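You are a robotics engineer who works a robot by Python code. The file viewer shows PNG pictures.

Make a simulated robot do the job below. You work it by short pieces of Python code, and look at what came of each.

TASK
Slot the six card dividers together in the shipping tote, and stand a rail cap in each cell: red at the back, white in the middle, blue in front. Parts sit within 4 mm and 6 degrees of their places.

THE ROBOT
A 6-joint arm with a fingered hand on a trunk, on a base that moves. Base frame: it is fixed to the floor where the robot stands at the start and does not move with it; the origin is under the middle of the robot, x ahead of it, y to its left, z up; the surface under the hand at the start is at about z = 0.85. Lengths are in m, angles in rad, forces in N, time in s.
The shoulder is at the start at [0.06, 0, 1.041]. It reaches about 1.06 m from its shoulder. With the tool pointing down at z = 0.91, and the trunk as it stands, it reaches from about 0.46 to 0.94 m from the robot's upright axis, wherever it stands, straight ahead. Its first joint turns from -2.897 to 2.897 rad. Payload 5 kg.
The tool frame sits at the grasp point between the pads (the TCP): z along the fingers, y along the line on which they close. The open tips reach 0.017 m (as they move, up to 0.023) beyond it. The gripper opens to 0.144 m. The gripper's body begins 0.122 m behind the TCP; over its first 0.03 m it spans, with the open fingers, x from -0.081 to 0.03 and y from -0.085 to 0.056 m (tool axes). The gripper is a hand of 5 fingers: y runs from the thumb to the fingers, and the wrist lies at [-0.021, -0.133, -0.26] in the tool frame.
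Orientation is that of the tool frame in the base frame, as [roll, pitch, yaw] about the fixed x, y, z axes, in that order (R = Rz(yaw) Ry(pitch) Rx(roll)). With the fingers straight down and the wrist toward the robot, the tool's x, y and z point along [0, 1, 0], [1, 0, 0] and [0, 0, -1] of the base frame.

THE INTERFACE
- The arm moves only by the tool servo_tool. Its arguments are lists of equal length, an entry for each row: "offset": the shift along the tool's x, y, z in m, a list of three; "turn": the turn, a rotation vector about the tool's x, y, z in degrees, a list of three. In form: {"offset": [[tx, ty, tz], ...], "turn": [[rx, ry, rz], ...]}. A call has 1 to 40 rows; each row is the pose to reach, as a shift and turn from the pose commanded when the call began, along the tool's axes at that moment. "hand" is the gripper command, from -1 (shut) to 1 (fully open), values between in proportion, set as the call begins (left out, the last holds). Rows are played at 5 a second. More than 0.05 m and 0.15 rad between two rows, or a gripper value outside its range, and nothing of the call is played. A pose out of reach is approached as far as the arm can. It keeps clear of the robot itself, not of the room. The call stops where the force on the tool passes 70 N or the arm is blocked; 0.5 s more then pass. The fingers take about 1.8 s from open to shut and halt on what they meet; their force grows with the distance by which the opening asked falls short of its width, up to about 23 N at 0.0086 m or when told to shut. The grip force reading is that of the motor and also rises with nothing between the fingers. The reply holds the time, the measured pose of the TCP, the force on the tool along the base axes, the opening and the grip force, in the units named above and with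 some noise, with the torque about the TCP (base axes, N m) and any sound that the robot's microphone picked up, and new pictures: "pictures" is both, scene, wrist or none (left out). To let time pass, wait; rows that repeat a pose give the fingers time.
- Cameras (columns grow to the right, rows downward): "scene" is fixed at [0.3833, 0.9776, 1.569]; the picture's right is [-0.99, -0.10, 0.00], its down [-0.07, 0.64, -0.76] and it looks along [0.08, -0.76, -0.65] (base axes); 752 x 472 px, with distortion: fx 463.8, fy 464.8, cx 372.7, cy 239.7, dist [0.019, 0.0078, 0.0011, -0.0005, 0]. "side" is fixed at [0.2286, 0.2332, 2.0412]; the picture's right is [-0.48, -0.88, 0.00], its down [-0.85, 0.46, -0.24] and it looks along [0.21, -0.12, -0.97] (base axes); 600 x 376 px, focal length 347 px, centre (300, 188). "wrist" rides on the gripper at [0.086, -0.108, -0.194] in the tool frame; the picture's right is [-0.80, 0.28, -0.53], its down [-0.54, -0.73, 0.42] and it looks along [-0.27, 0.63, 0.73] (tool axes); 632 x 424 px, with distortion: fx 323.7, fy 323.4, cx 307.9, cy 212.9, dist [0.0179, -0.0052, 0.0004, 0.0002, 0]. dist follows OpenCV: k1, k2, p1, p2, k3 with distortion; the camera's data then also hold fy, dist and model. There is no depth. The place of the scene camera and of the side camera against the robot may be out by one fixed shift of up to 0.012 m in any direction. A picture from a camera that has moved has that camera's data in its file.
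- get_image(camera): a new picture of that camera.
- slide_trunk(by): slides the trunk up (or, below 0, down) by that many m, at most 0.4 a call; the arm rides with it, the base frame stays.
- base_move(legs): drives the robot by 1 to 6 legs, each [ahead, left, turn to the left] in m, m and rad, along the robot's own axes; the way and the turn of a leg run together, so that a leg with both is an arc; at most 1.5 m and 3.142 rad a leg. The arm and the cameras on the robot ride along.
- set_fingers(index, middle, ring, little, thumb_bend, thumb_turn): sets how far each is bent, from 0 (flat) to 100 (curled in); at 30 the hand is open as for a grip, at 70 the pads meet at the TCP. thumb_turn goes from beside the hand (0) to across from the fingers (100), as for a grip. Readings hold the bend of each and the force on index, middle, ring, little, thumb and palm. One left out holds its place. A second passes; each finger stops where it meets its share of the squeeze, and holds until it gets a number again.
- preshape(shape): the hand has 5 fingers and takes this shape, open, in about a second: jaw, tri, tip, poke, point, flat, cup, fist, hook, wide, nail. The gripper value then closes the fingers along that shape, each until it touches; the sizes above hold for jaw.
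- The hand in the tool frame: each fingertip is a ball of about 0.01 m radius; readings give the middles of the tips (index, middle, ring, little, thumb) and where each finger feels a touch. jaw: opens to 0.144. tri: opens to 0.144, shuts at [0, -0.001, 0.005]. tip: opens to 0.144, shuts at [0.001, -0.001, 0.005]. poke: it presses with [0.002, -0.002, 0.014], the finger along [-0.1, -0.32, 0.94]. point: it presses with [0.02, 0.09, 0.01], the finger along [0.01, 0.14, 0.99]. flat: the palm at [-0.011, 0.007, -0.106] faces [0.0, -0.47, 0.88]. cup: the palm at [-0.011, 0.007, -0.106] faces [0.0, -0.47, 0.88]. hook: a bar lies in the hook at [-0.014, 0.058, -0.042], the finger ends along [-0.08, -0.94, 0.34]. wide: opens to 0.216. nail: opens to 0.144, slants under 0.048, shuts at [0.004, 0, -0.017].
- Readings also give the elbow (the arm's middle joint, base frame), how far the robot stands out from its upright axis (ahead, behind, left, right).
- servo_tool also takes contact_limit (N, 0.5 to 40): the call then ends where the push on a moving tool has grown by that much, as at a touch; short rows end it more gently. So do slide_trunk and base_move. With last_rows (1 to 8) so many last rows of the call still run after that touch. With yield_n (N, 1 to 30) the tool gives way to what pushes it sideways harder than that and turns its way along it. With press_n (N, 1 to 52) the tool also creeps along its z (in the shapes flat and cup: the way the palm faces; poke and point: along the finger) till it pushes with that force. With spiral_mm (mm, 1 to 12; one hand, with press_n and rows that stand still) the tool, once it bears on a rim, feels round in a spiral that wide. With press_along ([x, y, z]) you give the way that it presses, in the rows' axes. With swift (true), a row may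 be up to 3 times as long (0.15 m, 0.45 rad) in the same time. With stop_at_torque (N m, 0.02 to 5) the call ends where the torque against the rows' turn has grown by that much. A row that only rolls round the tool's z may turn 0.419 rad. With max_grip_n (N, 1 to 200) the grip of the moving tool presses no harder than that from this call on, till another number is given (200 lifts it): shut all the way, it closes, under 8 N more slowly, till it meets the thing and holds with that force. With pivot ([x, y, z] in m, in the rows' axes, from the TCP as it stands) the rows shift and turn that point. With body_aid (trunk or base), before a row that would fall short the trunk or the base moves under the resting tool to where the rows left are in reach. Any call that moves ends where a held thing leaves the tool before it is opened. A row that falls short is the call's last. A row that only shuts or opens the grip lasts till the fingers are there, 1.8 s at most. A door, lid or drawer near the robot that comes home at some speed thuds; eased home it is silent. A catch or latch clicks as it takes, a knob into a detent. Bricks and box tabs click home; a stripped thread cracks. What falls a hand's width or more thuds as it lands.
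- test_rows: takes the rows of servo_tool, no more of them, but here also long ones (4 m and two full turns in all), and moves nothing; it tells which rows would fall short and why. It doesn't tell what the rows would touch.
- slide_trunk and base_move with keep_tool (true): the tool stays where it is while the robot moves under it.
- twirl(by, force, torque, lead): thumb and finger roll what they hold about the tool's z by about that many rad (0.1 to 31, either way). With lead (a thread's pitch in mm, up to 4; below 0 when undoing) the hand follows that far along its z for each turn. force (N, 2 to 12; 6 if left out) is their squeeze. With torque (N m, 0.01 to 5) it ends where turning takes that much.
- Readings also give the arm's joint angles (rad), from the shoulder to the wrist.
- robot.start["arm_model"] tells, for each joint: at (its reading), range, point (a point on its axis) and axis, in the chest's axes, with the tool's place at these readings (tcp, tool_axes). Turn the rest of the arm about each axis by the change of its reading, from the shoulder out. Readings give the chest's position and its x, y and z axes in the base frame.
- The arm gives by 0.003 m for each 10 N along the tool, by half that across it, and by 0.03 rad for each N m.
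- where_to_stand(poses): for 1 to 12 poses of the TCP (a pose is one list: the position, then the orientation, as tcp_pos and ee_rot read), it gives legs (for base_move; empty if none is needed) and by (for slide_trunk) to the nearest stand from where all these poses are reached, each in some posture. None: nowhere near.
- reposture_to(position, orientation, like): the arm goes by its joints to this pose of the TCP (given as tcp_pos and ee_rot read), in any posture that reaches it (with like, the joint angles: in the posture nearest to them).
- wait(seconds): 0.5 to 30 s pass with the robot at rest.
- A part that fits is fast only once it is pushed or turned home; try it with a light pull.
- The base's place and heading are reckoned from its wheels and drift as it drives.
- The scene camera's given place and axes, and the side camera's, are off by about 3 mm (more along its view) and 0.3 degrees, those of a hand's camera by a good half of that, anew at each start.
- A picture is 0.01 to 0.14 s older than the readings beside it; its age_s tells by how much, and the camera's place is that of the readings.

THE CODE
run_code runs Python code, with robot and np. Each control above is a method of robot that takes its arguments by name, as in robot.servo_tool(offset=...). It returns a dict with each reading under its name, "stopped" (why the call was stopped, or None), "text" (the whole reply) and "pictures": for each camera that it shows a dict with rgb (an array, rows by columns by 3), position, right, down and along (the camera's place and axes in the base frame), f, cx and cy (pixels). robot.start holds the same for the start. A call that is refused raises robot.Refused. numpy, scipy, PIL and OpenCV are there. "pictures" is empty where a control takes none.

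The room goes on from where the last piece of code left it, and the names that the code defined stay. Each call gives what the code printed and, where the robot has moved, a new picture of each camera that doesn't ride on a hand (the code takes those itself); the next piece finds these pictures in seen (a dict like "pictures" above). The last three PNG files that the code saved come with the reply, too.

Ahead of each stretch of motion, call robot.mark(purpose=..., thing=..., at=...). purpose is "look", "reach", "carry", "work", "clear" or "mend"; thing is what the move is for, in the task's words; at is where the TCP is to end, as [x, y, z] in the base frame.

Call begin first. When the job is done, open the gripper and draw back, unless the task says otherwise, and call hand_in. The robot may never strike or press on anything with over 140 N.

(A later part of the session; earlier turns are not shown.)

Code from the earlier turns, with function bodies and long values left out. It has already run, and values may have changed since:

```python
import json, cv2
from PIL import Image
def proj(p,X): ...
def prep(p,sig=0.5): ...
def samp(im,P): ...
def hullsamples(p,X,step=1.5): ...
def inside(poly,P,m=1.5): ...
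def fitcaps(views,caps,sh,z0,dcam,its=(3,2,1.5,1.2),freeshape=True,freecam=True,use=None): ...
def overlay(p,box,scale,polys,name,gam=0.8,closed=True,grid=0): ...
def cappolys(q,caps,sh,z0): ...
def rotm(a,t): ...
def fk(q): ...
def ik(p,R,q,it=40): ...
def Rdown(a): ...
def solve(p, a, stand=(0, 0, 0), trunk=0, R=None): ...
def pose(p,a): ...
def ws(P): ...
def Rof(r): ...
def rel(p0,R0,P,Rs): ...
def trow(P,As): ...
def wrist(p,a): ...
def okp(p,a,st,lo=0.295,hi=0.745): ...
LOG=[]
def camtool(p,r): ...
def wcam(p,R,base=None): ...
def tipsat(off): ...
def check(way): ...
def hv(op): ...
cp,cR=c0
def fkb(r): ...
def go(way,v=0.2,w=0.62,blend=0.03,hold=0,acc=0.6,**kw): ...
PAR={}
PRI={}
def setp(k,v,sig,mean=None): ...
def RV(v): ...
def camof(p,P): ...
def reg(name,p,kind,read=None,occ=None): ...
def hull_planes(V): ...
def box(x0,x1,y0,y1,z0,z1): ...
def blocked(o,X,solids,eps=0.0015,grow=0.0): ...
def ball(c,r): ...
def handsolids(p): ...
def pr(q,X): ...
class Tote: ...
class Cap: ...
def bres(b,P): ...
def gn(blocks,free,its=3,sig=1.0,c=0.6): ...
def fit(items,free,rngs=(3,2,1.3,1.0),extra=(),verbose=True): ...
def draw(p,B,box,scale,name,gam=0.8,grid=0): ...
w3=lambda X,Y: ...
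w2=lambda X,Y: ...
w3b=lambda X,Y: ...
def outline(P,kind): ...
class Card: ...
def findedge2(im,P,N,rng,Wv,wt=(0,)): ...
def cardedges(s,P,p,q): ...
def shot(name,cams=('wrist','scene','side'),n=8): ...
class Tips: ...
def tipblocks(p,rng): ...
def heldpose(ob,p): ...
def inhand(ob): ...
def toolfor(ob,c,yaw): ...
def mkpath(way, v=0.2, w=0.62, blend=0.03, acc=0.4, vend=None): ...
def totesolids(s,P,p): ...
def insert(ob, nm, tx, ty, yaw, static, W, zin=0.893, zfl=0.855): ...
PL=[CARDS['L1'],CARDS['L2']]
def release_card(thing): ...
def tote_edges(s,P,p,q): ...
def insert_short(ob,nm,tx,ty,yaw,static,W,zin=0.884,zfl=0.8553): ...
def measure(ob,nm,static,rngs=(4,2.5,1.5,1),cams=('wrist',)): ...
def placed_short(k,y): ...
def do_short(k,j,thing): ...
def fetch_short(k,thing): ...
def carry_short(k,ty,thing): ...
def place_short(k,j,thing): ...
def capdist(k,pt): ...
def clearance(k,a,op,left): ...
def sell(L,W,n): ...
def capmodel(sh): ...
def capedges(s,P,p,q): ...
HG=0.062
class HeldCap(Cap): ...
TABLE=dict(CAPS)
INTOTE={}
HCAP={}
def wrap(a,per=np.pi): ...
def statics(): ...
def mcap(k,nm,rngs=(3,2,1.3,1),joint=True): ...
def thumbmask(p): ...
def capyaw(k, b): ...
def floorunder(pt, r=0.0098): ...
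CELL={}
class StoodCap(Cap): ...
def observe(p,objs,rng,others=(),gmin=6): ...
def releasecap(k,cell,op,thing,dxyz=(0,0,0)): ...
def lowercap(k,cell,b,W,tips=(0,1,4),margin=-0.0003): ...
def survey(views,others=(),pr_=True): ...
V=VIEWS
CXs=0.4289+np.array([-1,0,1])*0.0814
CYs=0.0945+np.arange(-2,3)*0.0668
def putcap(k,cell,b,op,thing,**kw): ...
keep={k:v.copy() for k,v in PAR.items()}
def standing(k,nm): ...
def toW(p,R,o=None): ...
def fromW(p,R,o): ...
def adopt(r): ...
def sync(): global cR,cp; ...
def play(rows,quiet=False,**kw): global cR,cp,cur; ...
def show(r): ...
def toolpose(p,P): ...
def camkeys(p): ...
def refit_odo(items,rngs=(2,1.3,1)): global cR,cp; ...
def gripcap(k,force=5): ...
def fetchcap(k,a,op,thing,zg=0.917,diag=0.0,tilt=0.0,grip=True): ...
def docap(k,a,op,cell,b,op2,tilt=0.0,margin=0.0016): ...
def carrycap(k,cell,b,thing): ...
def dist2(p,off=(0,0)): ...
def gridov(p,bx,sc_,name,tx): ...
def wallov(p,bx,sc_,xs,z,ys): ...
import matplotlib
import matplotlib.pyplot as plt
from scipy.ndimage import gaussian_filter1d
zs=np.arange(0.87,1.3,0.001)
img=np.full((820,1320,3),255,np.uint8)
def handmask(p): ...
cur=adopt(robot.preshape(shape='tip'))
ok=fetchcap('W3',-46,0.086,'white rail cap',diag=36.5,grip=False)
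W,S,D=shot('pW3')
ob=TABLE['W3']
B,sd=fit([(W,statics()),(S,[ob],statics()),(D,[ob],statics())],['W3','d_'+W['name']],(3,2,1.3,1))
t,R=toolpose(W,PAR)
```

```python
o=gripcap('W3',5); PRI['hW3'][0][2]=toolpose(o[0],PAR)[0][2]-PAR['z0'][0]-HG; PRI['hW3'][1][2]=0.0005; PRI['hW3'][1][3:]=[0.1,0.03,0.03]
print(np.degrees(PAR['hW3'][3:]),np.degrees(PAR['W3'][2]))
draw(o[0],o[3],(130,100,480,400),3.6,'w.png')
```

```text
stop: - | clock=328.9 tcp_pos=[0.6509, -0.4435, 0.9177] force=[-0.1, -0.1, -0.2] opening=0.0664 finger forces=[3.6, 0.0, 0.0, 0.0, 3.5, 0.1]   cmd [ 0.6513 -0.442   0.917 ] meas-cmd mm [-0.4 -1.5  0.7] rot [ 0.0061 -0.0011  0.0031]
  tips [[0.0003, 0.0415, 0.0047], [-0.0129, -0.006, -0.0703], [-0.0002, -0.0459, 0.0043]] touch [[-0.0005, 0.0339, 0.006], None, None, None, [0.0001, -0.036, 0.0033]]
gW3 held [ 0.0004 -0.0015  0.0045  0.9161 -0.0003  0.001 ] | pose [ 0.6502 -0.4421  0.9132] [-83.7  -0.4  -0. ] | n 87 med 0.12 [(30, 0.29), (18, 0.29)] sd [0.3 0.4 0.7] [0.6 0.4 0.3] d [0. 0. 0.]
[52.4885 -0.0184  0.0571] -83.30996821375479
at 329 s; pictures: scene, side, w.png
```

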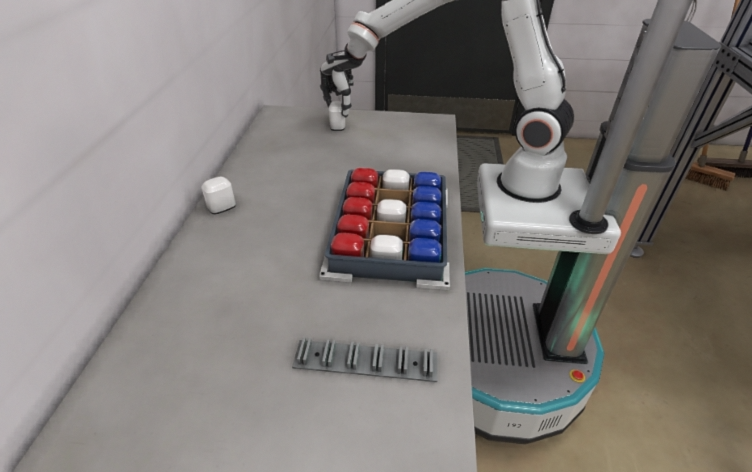

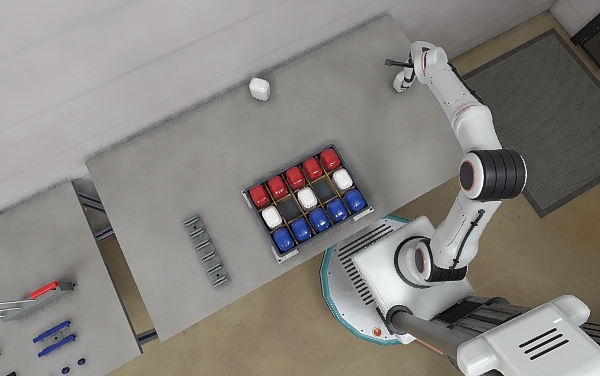

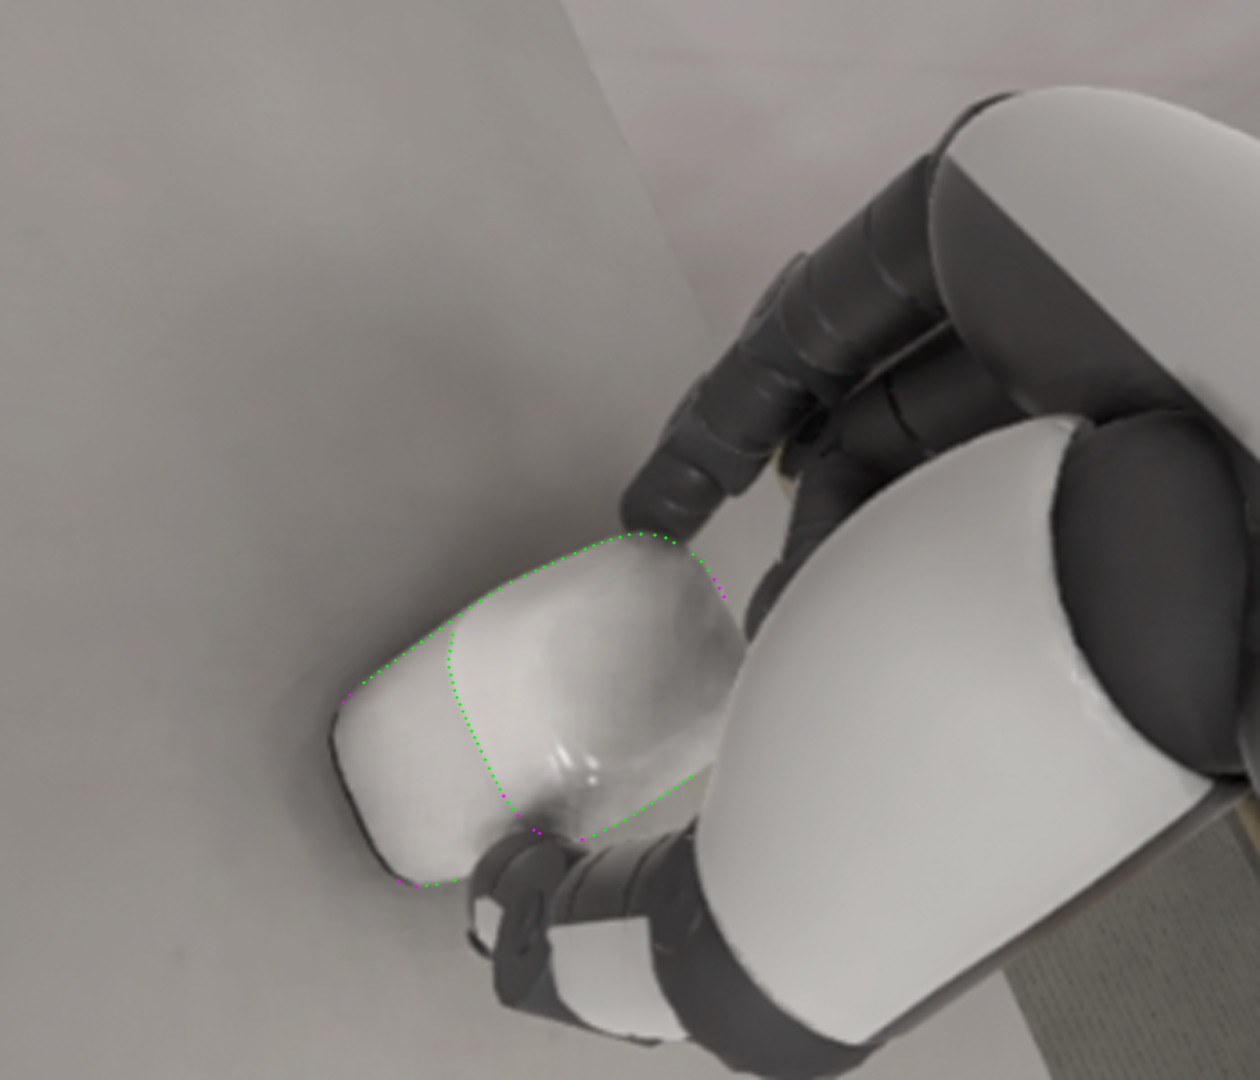

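```python
robot.mark(purpose='carry',thing='white rail cap',at=[float(CXs[1]),float(CYs[3]),0.923])
h0=PAR['hW3'].copy()
go([(cp+[0,0,0.025],cR)],v=0.06,acc=0.3)
o=mcap('W3','lW3'); dh=PAR['hW3']-h0; print(np.degrees(dh[3:]),dh[:3]*1000)
if np.abs(dh[3:]).max()<0.06 and cur['finger forces'][4]>3:
    o=carrycap('W3',(1,3),37,'white rail cap'); print(np.degrees(PAR['hW3'][3:]))
draw(o[0],o[3],(0,0,550,424),2.4,'w.png')
```

```text
stop: - | clock=330.2 tcp_pos=[0.6504, -0.4403, 0.9422] force=[0.6, 0.4, -1.1] opening=0.0646 finger forces=[4.8, 0.0, 0.0, 0.1, 4.9, 0.1]   cmd [ 0.6513 -0.442   0.942 ] meas-cmd mm [-0.9  1.7  0.2] rot [ 0.0061 -0.0011  0.0031]
lW3 held [ 0.0001 -0.0013  0.0047  0.9098  0.0282 -0.0035] | pose [ 0.6496 -0.4393  0.9375] [-84.1   1.3  -0.3] | n 97 med 0.15 [(23, 0.23), (20, 0.32)] sd [0.2 0.3 0.4] [0.7 0.4 0.4] d [-0.  0.  0.]
[-0.3588  1.6342 -0.2577] [-0.3089  0.1991  0.2565]
stop: - | clock=335.8 tcp_pos=[0.4295, 0.1636, 1.0043] force=[-0.4, 0.8, -0.4] opening=0.0645 finger forces=[4.7, 0.1, 0.0, 0.0, 4.5, 0.1]   cmd [0.4301 0.162  1.0037] meas-cmd mm [-0.6  1.6  0.6] rot [-0.003   0.003   0.0036]
oW3 held [ 0.0005 -0.0014  0.0044  0.9105  0.0222 -0.0062] | pose [0.4283 0.1621 1.    ] [ 0.2 -0.5  0. ] | n 107 med 0.14 [(54, 0.33), (19, 0.22)] sd [0.2 0.2 0.3] [0.7 0.4 0.4] d [ 0.3 -1.   0.1]
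  error mm [-0.6  0.8] tips [[-0.0005, 0.042, 0.0061], [-0.0124, -0.0043, -0.0805], [-0.0003, -0.0444, 0.004]]
   oR3_wrist 853 median px 0.14
   oB1_wrist 1456 median px 0.17
   oB2_wrist 758 median px 0.18
   oW3_wrist 891 median px 0.16
odo [ 0.0007  0.0003 -0.0026] sd [0.0006 0.0006 0.001 ] [array([-0.3,  0.5,  0.1]), array([-0.4, -0.5,  0.5]), array([0.3, 0.8, 0.2]), array([ 0.4, -0.9,  0.1])]
[52.1663  1.272  -0.3528]
at 336 s; pictures: scene, side, w.png
```

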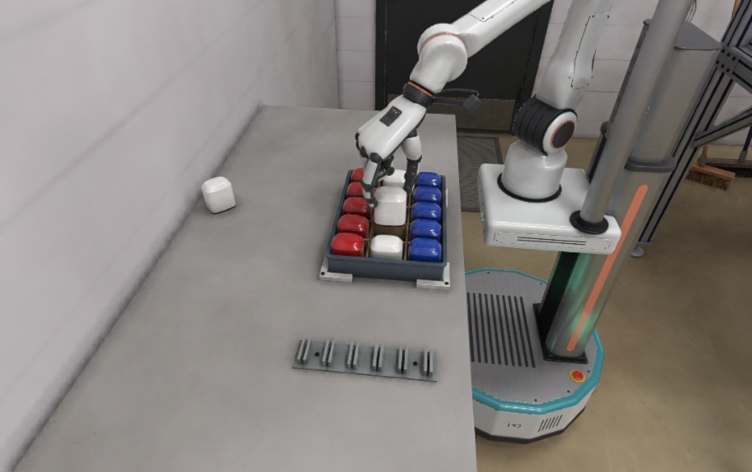

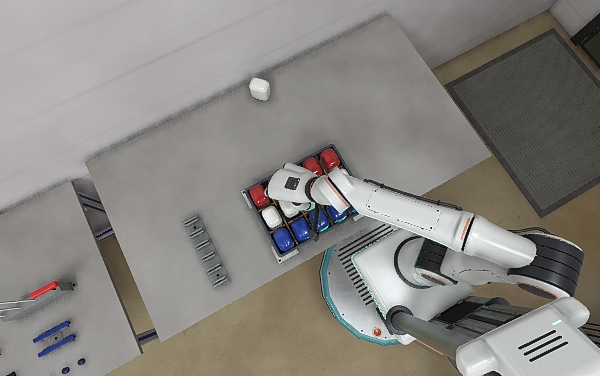

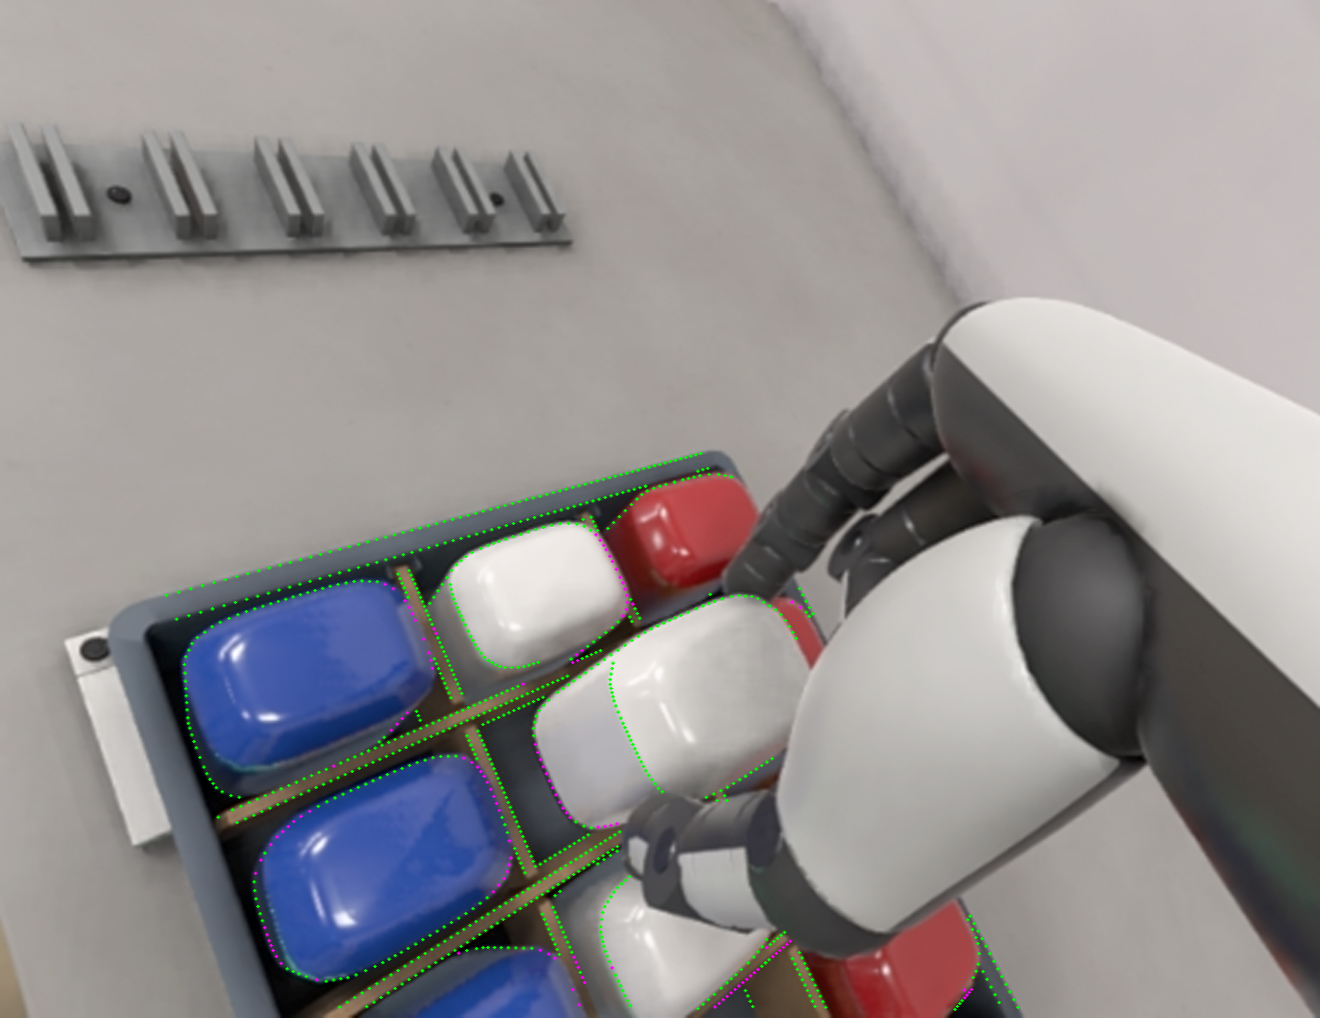

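```python
import inspect
(W,S,D,B,c,e),err=lowercap('W3',(1,3),37,o[0],tips=(0,4),margin=0.001)
print(err)
```

```text
stop: - | clock=338.0 tcp_pos=[0.4313, 0.1611, 0.9234] force=[-0.2, 0.4, -0.1] opening=0.0645 finger forces=[4.7, 0.0, 0.1, 0.0, 4.7, 0.1]   cmd [0.4305 0.1616 0.9227] meas-cmd mm [ 0.8 -0.5  0.7] rot [ 0.0005 -0.0018  0.0024]
bW3 held [ 0.0005 -0.0016  0.0044  0.9108  0.0141 -0.0078] | pose [0.4288 0.1605 0.9194] [ 0.2 -0.4 -0.1] | n 83 med 0.16 [(33, 0.12), (9, 0.22)] sd [0.2 0.2 0.3] [0.7 0.6 0.5] d [-0.8 -0.   0.4]
  planned gap 0.7 error mm [-0.1 -0.8  1.8]
[-0.0001 -0.0008  0.0018]
at 338 s; pictures: scene, side
```

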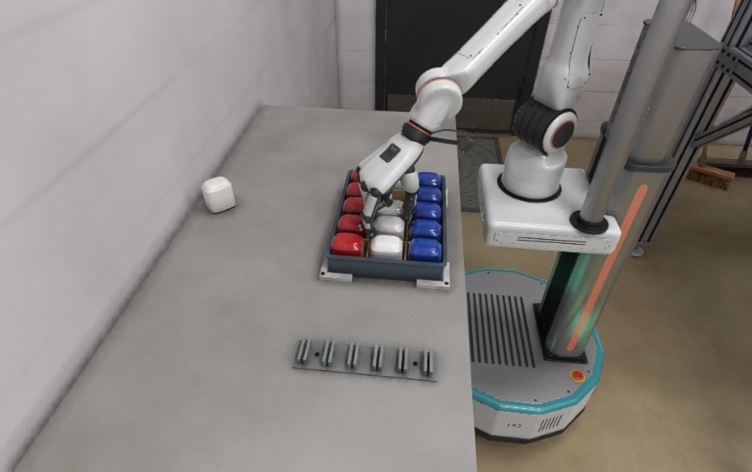

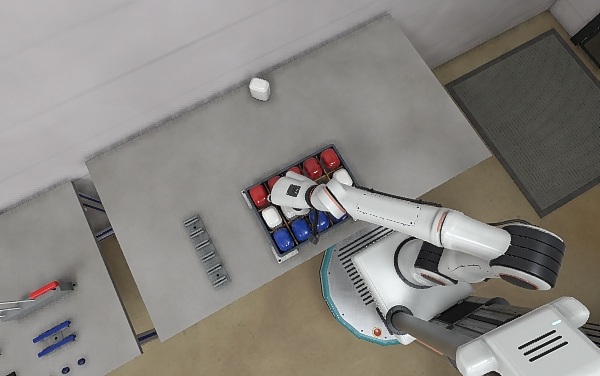

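```python
W,S,D,B=releasecap('W3',(1,3),0.077,'white rail cap')
from PIL import Image
Image.fromarray(W['rgb']).save('w.png')
print(cur['finger forces'],cur['opening'])
print(PAR['W1'],TABLE)
```

```text
stop: - | clock=339.5 tcp_pos=[0.4313, 0.1611, 0.9235] force=[0.2, 0.9, 0.1] opening=0.0767 finger forces=[0.0, 0.0, 0.0, 0.0, 0.1, 0.0]   cmd [0.4305 0.1616 0.9227] meas-cmd mm [ 0.8 -0.5  0.8] rot [ 0.0005 -0.0018  0.0024]
W3 stands off mm [-0.3 -1. ] deg -1.0 n 136 med 0.19 sd [0.2 0.1 0.6]
[0.0, 0.0, 0.0, 0.0, 0.1, 0.0] 0.0767
[0.8728 0.0437 0.7735] {'W1': <Cap object at 0x7fa7b60fd400>}
at 340 s; pictures: scene, side, w.png
```

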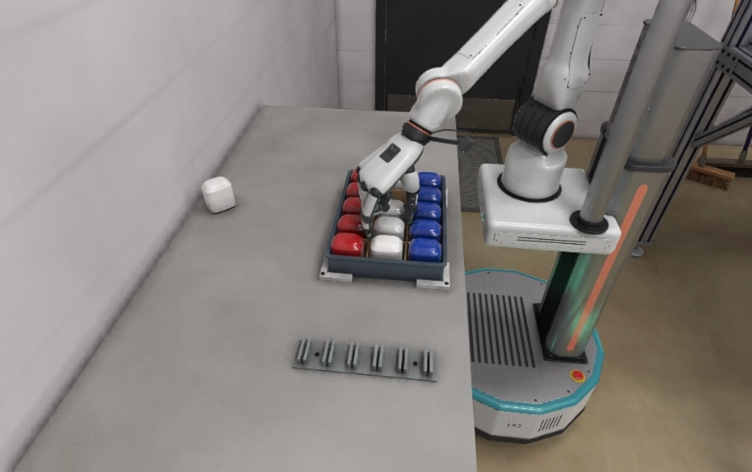

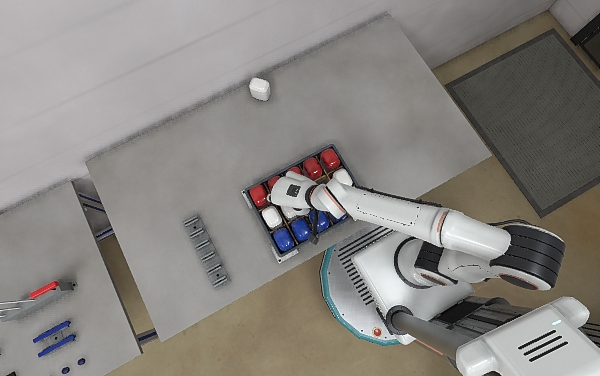

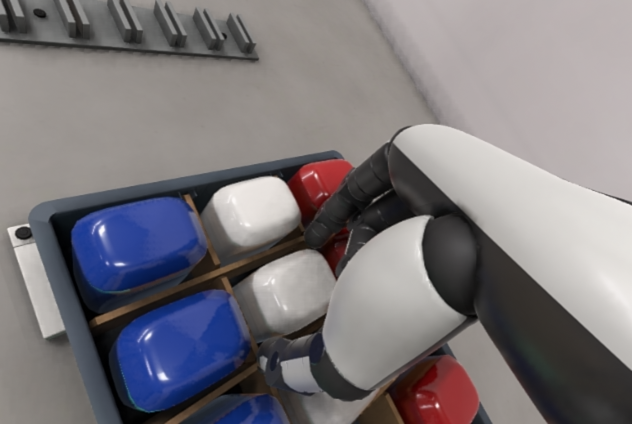

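```python
r=fetchcap('W1',8,0.079,'white rail cap',diag=-36.5,tilt=0.06,grip=False)
print(r,cur['force'],cur['finger forces'],cur['fingertips'])
W,S,D=shot('aW1'); W['between']='W1'
Image.fromarray(W['rgb']).save('w.png')
```

```text
stop: - | clock=344.7 tcp_pos=[0.8743, 0.0427, 0.9183] force=[0.3, -0.7, 0.2] opening=0.078 finger forces=[0.1, 0.0, 0.0, 0.0, 0.0, 0.1]   cmd [0.8743 0.0439 0.917 ] meas-cmd mm [ 0.  -1.2  1.3] rot [ 0.0011 -0.0005  0.0002]
True [0.3, -0.7, 0.2] [0.1, 0.0, 0.0, 0.0, 0.0, 0.1] [[0.0004, 0.0484, 0.0067], [-0.0129, -0.0049, -0.0666], [-0.0368, -0.0106, -0.0782], [-0.0511, -0.0127, -0.0877], [-0.0004, -0.0496, 0.0048]]
at 345 s; pictures: scene, side, w.png
```

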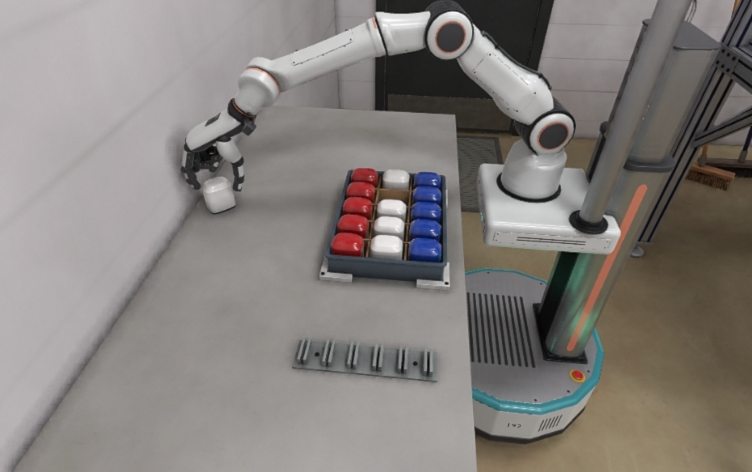

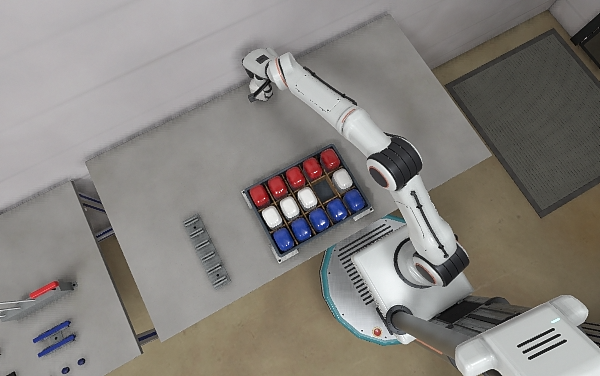

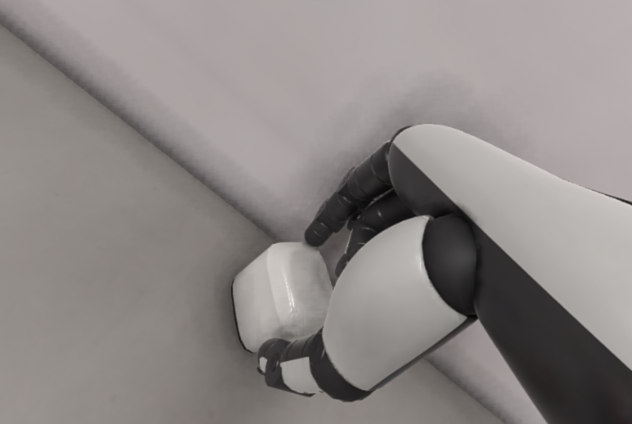

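```python
ob=TABLE['W1']; old=PAR['W1'].copy(); print(PRI['W1'])
pri_old=PRI['W1']
PRI['W1']=(old.copy(),np.array([.004,.004,.08]))
B,sd=fit([(W,[ob])],['W1'],(5,3,2,1.3),verbose=False)
print('wrist only',PAR['W1'],(PAR['W1']-old)*[1000,1000,57.3],sd['W1']*[1000,1000,57.3])
t,Rm=toolpose(W,PAR); print('in tool mm',(Rm.T@(np.r_[PAR['W1'][:2],PAR['z0'][0]+HG]-t)*1000).round(1))
draw(W,B,(200,210,380,410),4,'w.png')
```

```text
(array([0.8728, 0.0437, 0.7735]), array([0.0007, 0.0007, 0.02  ]))
wrist only [0.8754 0.0429 0.7369] [ 2.5759 -0.8669 -2.0977] [0.1537 0.1388 0.6157]
in tool mm [0.  0.8 5.3]
at 345 s; pictures: w.png
```

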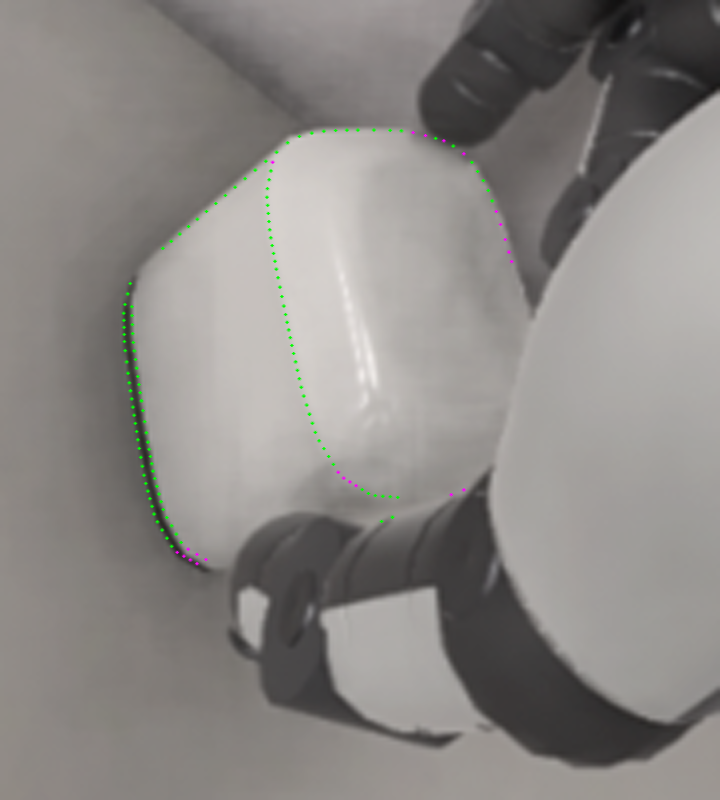

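```python
o=gripcap('W1',5)
PRI['hW1'][0][2]=toolpose(o[0],PAR)[0][2]-PAR['z0'][0]-HG; PRI['hW1'][1][2]=0.0005; PRI['hW1'][1][3:]=[0.1,0.03,0.03]
print(PRI['hW1'],PAR['hW1'],PAR['hW3'])
draw(o[0],o[3],(200,210,380,410),4,'w.png')
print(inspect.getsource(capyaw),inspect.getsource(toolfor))
p,R=toolfor(HCAP['W1'],(CXs[1],CYs[1],0.937+HG),capyaw('W1',-37)); print(p,R, np.degrees(np.arctan2(R[1,1],R[0,1])))
```

```text
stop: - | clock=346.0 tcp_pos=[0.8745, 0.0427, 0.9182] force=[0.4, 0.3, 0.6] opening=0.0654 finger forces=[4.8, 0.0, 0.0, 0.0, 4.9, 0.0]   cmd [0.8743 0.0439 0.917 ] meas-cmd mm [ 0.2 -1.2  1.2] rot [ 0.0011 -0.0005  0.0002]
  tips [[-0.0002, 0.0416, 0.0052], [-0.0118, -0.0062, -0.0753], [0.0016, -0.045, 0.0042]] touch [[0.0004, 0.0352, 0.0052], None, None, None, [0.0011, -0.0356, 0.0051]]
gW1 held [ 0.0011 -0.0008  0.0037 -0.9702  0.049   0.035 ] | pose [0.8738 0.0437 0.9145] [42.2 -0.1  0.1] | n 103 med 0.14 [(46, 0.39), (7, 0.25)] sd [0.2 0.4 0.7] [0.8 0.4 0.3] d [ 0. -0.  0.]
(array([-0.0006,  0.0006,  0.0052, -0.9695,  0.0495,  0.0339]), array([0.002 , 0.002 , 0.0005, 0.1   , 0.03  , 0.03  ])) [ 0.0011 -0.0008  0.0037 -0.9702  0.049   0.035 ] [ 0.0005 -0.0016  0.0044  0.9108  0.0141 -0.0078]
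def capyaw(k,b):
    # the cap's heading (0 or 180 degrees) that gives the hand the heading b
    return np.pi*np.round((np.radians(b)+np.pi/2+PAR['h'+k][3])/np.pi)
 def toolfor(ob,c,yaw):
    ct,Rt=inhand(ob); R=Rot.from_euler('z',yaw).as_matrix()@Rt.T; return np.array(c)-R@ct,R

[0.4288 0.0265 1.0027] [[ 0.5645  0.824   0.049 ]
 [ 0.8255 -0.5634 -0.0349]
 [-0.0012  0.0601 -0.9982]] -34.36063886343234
at 346 s; pictures: scene, side, w.png
```

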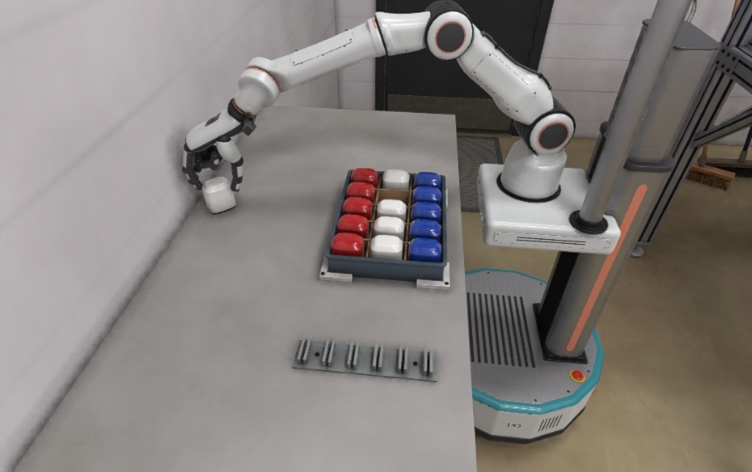

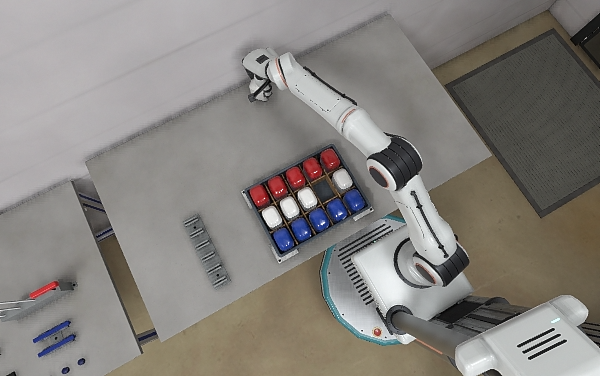

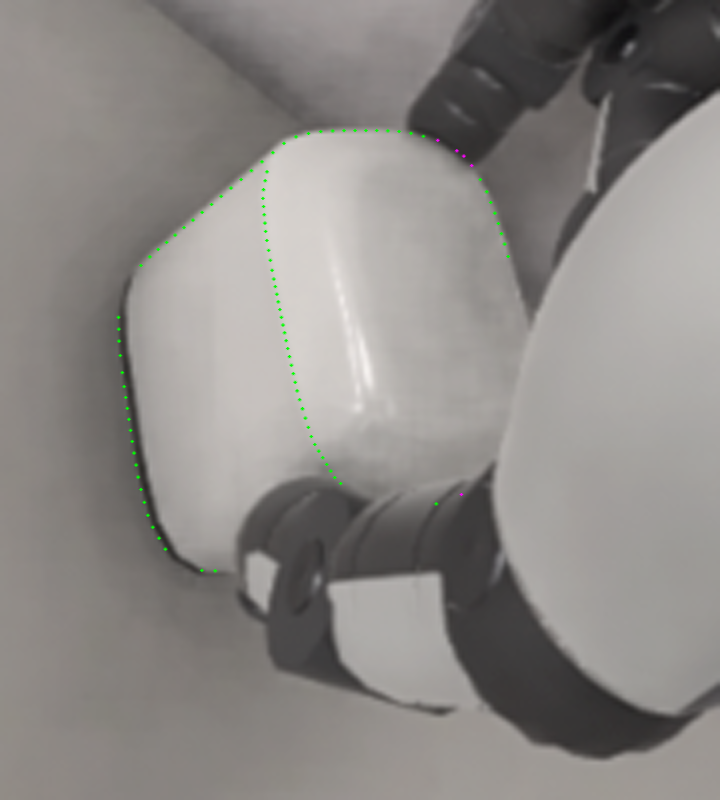

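```python
o=carrycap('W1',(1,1),-37,'white rail cap')
draw(o[0],o[3],(120,130,460,424),3,'w.png')
```

```text
stop: - | clock=350.8 tcp_pos=[0.4281, 0.0261, 1.0033] force=[-0.7, -0.5, -0.8] opening=0.0651 finger forces=[4.8, 0.1, 0.0, 0.0, 4.9, 0.0]   cmd [0.4288 0.0265 1.0027] meas-cmd mm [-0.7 -0.4  0.6] rot [0.0019 0.0006 0.0024]
oW1 held [ 0.0007  0.      0.0052 -0.9635  0.0505  0.0451] | pose [0.4284 0.0263 0.9984] [0.6 0.2 0.7] | n 90 med 0.12 [(42, 0.3)] sd [0.2 0.3 0.4] [1.  0.6 0.6] d [-0.4 -0.2  0.3]
  error mm [-0.5 -1.4] tips [[-0.0002, 0.0416, 0.0052], [-0.0123, -0.0031, -0.0813], [0.0002, -0.0446, 0.004]]
   oB1_wrist 1457 median px 0.17
   oB2_wrist 757 median px 0.19
   oW3_wrist 892 median px 0.16
   oW1_wrist 1328 median px 0.22
odo [ 0.0005  0.0002 -0.003 ] sd [0.0006 0.0006 0.001 ] [array([-0.3, -0.3,  0.5]), array([0.2, 1. , 0.2]), array([ 0.5, -0.7,  0.1]), array([-0.3, -0. ,  0.3])]
at 351 s; pictures: scene, side, w.png
```

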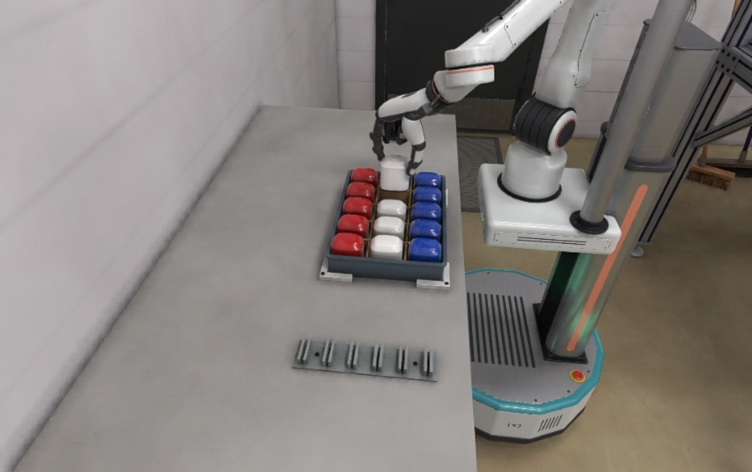

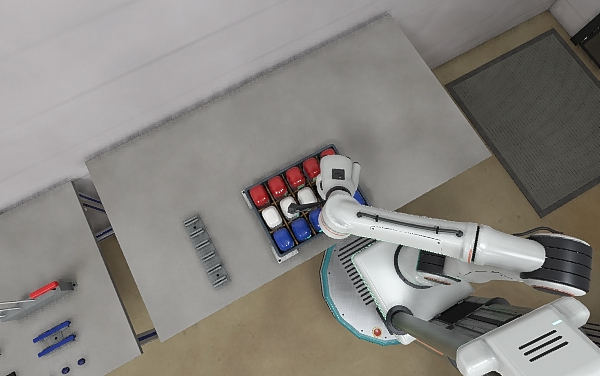

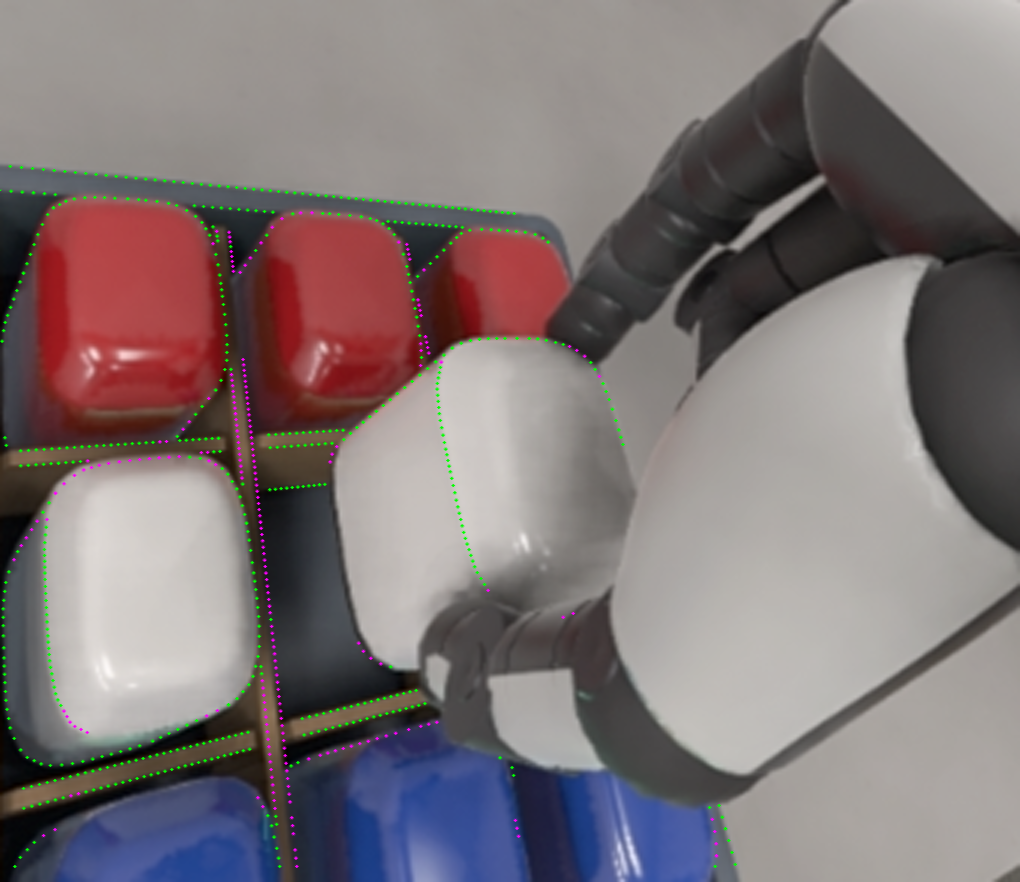

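```python
(W,S,D,B,c,e),err=lowercap('W1',(1,1),-37,o[0],tips=(0,4),margin=0.001)
print(err)
draw(W,B,(120,130,460,424),3,'w.png')
```

```text
stop: - | clock=352.8 tcp_pos=[0.4298, 0.028, 0.9245] force=[-0.7, -0.2, 3.1] opening=0.0656 finger forces=[4.8, 0.1, 0.1, 0.0, 9.1, 0.0]   cmd [0.4285 0.0275 0.923 ] meas-cmd mm [1.3 0.5 1.5] rot [ 0.0045  0.0061 -0.0014]
bW1 held [ 0.0004  0.0001  0.0051 -0.9482  0.0387  0.0347] | pose [0.4284 0.0286 0.9195] [ 0.9 -0.3 -0.3] | n 76 med 0.14 [(27, 0.16)] sd [0.3 0.4 0.5] [1.  0.9 0.7] d [-1.9  0.6  0.1]
  planned gap 0.2 error mm [-0.5  0.9  1.9]
[-0.0005  0.0009  0.0019]
at 353 s; pictures: scene, side, w.png
```

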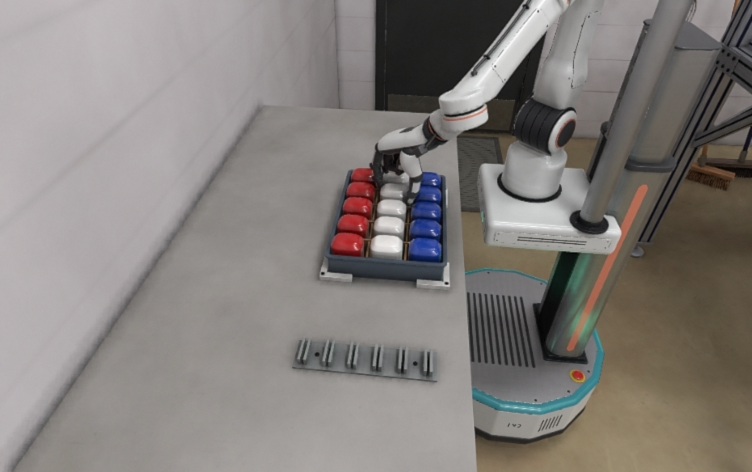

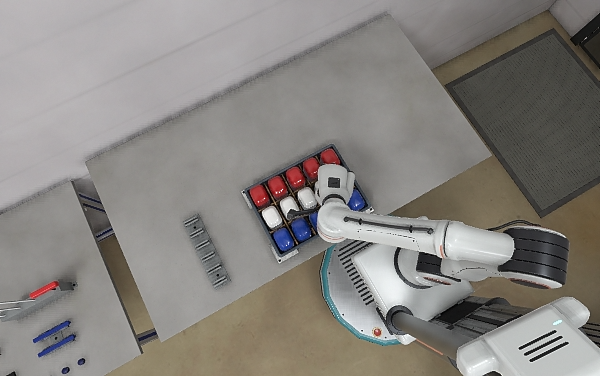

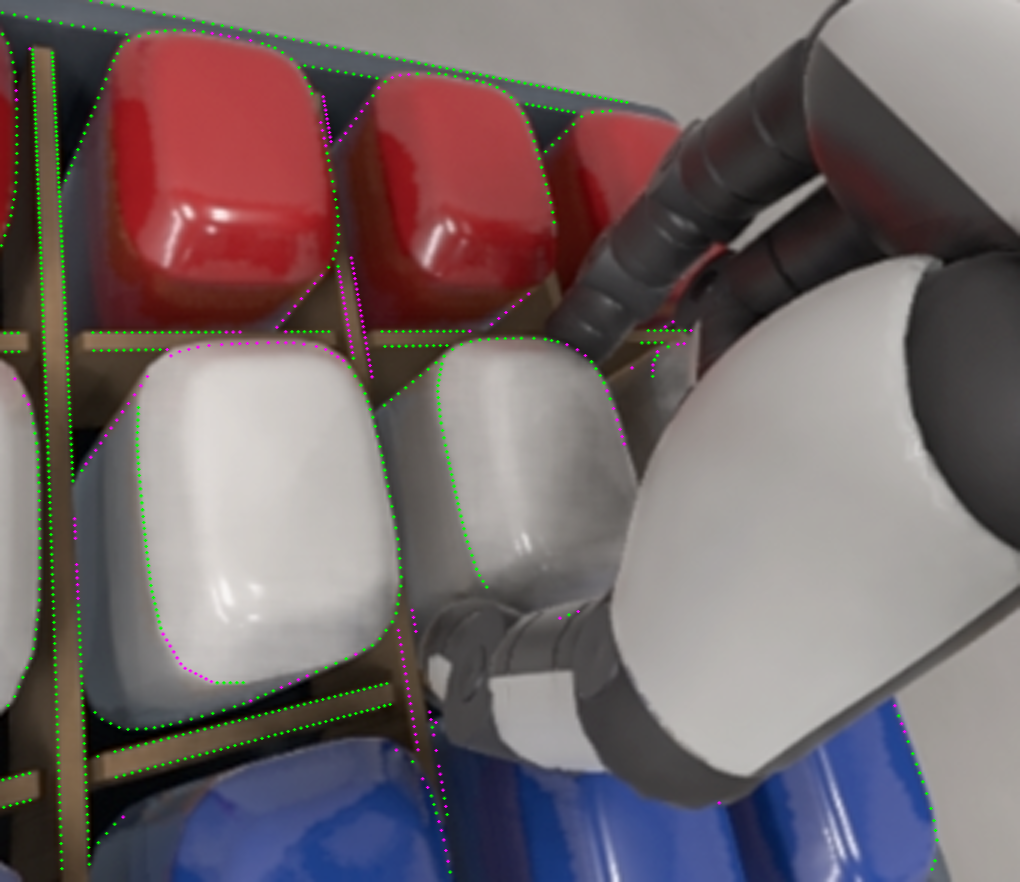

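```python
print(cur['fingertips'],cur.get('touch'),cur['torque'] if 'torque' in cur else list(cur.keys()))
t,Rm=toolpose(W,PAR)
for i in (0,4):
    print(i,t+Rm@np.array(cur['fingertips'][i]), None if cur['touch'][i] is None else t+Rm@np.array(cur['touch'][i]))
print([(o_.key,PAR[o_.key]) for o_ in PL])
for k,ob in INTOTE.items(): print(k,CELL[k],PAR[ob.key])
```

```text
[[-0.0002, 0.0416, 0.0052], [-0.0123, -0.0031, -0.0813], [-0.0354, -0.007, -0.0898], [-0.0522, -0.0097, -0.0987], [0.0002, -0.0446, 0.004]] [[-0.0003, 0.0346, 0.0053], None, None, None, [0.0021, -0.0418, 0.0093]] ['stopped', 'text', 'clock', 'tcp_pos', 'ee_rot', 'force', 'wrist_torque', 'opening', 'gripper_force', 'shape', 'bend', 'finger forces', 'fingertips', 'touch', 'joint angles', 'elbow', "joints allow a turn about the tool's z of", 'trunk travel left (down, up)', 'robot x, y, heading', 'stands out', 'chest position', 'chest axes', 'pictures', 'raw']
0 [0.4622 0.0046 0.9218] [0.4564 0.0084 0.9213]
4 [0.3916 0.0539 0.9179] [0.3952 0.0537 0.9128]
[('L1', array([ 0.4696,  0.095 ,  0.8801,  1.5726,  0.    , -0.0034])), ('L2', array([ 0.3883,  0.0951,  0.88  ,  1.5723,  0.0006, -0.0026])), ('S1', array([ 0.4286, -0.0058,  0.8803,  0.0027,  0.0002,  0.003 ])), ('S2', array([ 0.4286,  0.0616,  0.8802, -0.0064, -0.0002,  0.001 ])), ('S3', array([ 0.4286,  0.1288,  0.8806, -0.0006,  0.0007,  0.0006])), ('S4', array([ 0.429 ,  0.1952,  0.8803, -0.0014,  0.0001,  0.0044]))]
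R1 (2, 4) [ 0.5124  0.2288 -0.0248]
W2 (1, 4) [0.4288 0.2257 0.0264]
B3 (0, 2) [0.3479 0.0946 0.0081]
B4 (0, 1) [0.3474 0.0286 0.0008]
B5 (0, 0) [ 0.3476 -0.0389  0.0196]
R5 (2, 0) [ 0.5091 -0.0394  0.0094]
R4 (2, 2) [0.5096 0.0939 0.01  ]
W5 (1, 2) [0.4286 0.0936 0.0229]
W4 (1, 0) [ 0.4274 -0.0405  0.015 ]
R2 (2, 1) [ 0.5102  0.0286 -0.0117]
R3 (2, 3) [ 0.5102  0.162  -0.021 ]
B1 (0, 4) [0.3473 0.2273 0.0105]
B2 (0, 3) [ 0.3483  0.1614 -0.0184]
W3 (1, 3) [ 0.4286  0.1603 -0.0168]
at 353 s; pictures: none, as the robot has not moved
```

```python
W,S,D,B=releasecap('W1',(1,1),0.077,'white rail cap',dxyz=(0,0,0.0022))
print(cur['finger forces'],cur['force'],cur['touch'])
draw(W,B,(120,130,460,424),3,'w.png')
```

```text
stop: - | clock=353.5 tcp_pos=[0.4303, 0.0276, 0.925] force=[0.5, -0.3, 0.6] opening=0.0687 finger forces=[0.1, 0.0, 0.0, 0.0, 0.3, 0.1]   cmd [0.4285 0.0275 0.9252] meas-cmd mm [ 1.8  0.1 -0.2] rot [ 0.0028  0.0036 -0.0014]
W1 stands off mm [-0.3  0.8] deg 0.4 n 109 med 0.19 sd [0.2 0.2 0.8]
Traceback (most recent call last):
  File "code76", line 2, in <module>
    print(cur['finger forces'],cur['force'],cur['touch'])
                                            ~~~^^^^^^^^^
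KeyError: 'touch'
at 354 s; pictures: scene, side
```

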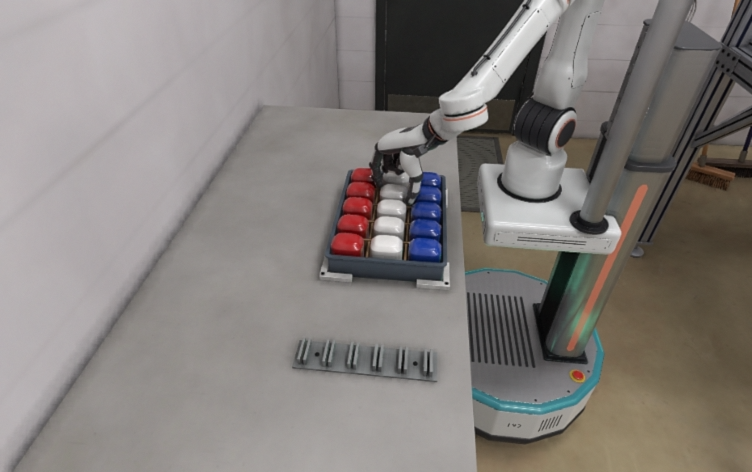

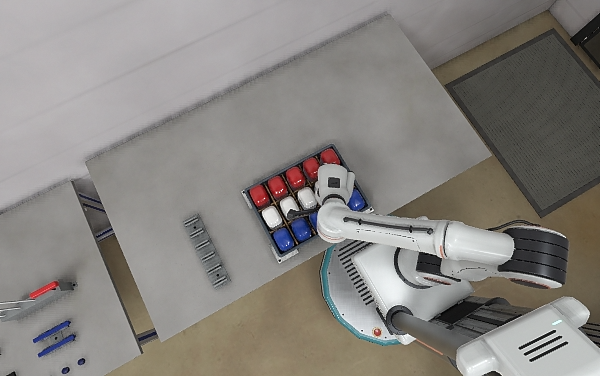

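```python
r=robot.get_image(camera='wrist'); print(r['text'][:900])
W,B,e=standing('W1','sW1')
draw(W,B,(120,130,460,424),3,'w.png')
print(cur['joint angles'],cur['elbow'],cur['robot x, y, heading'])
```

```text
taken
W1 stands off mm [-0.3  0.8] deg 0.4 sd [0.2 0.2 0.8] d [-0.002   0.0007 -0.0001  0.0006 -0.0002  0.0016]
[-0.791, -0.188, 0.0, 2.414, -1.19, 1.162, 1.606] [0.0515, -0.1511, 1.3982] [0.0104, -0.1356, 0.002]
at 354 s; pictures: w.png
```

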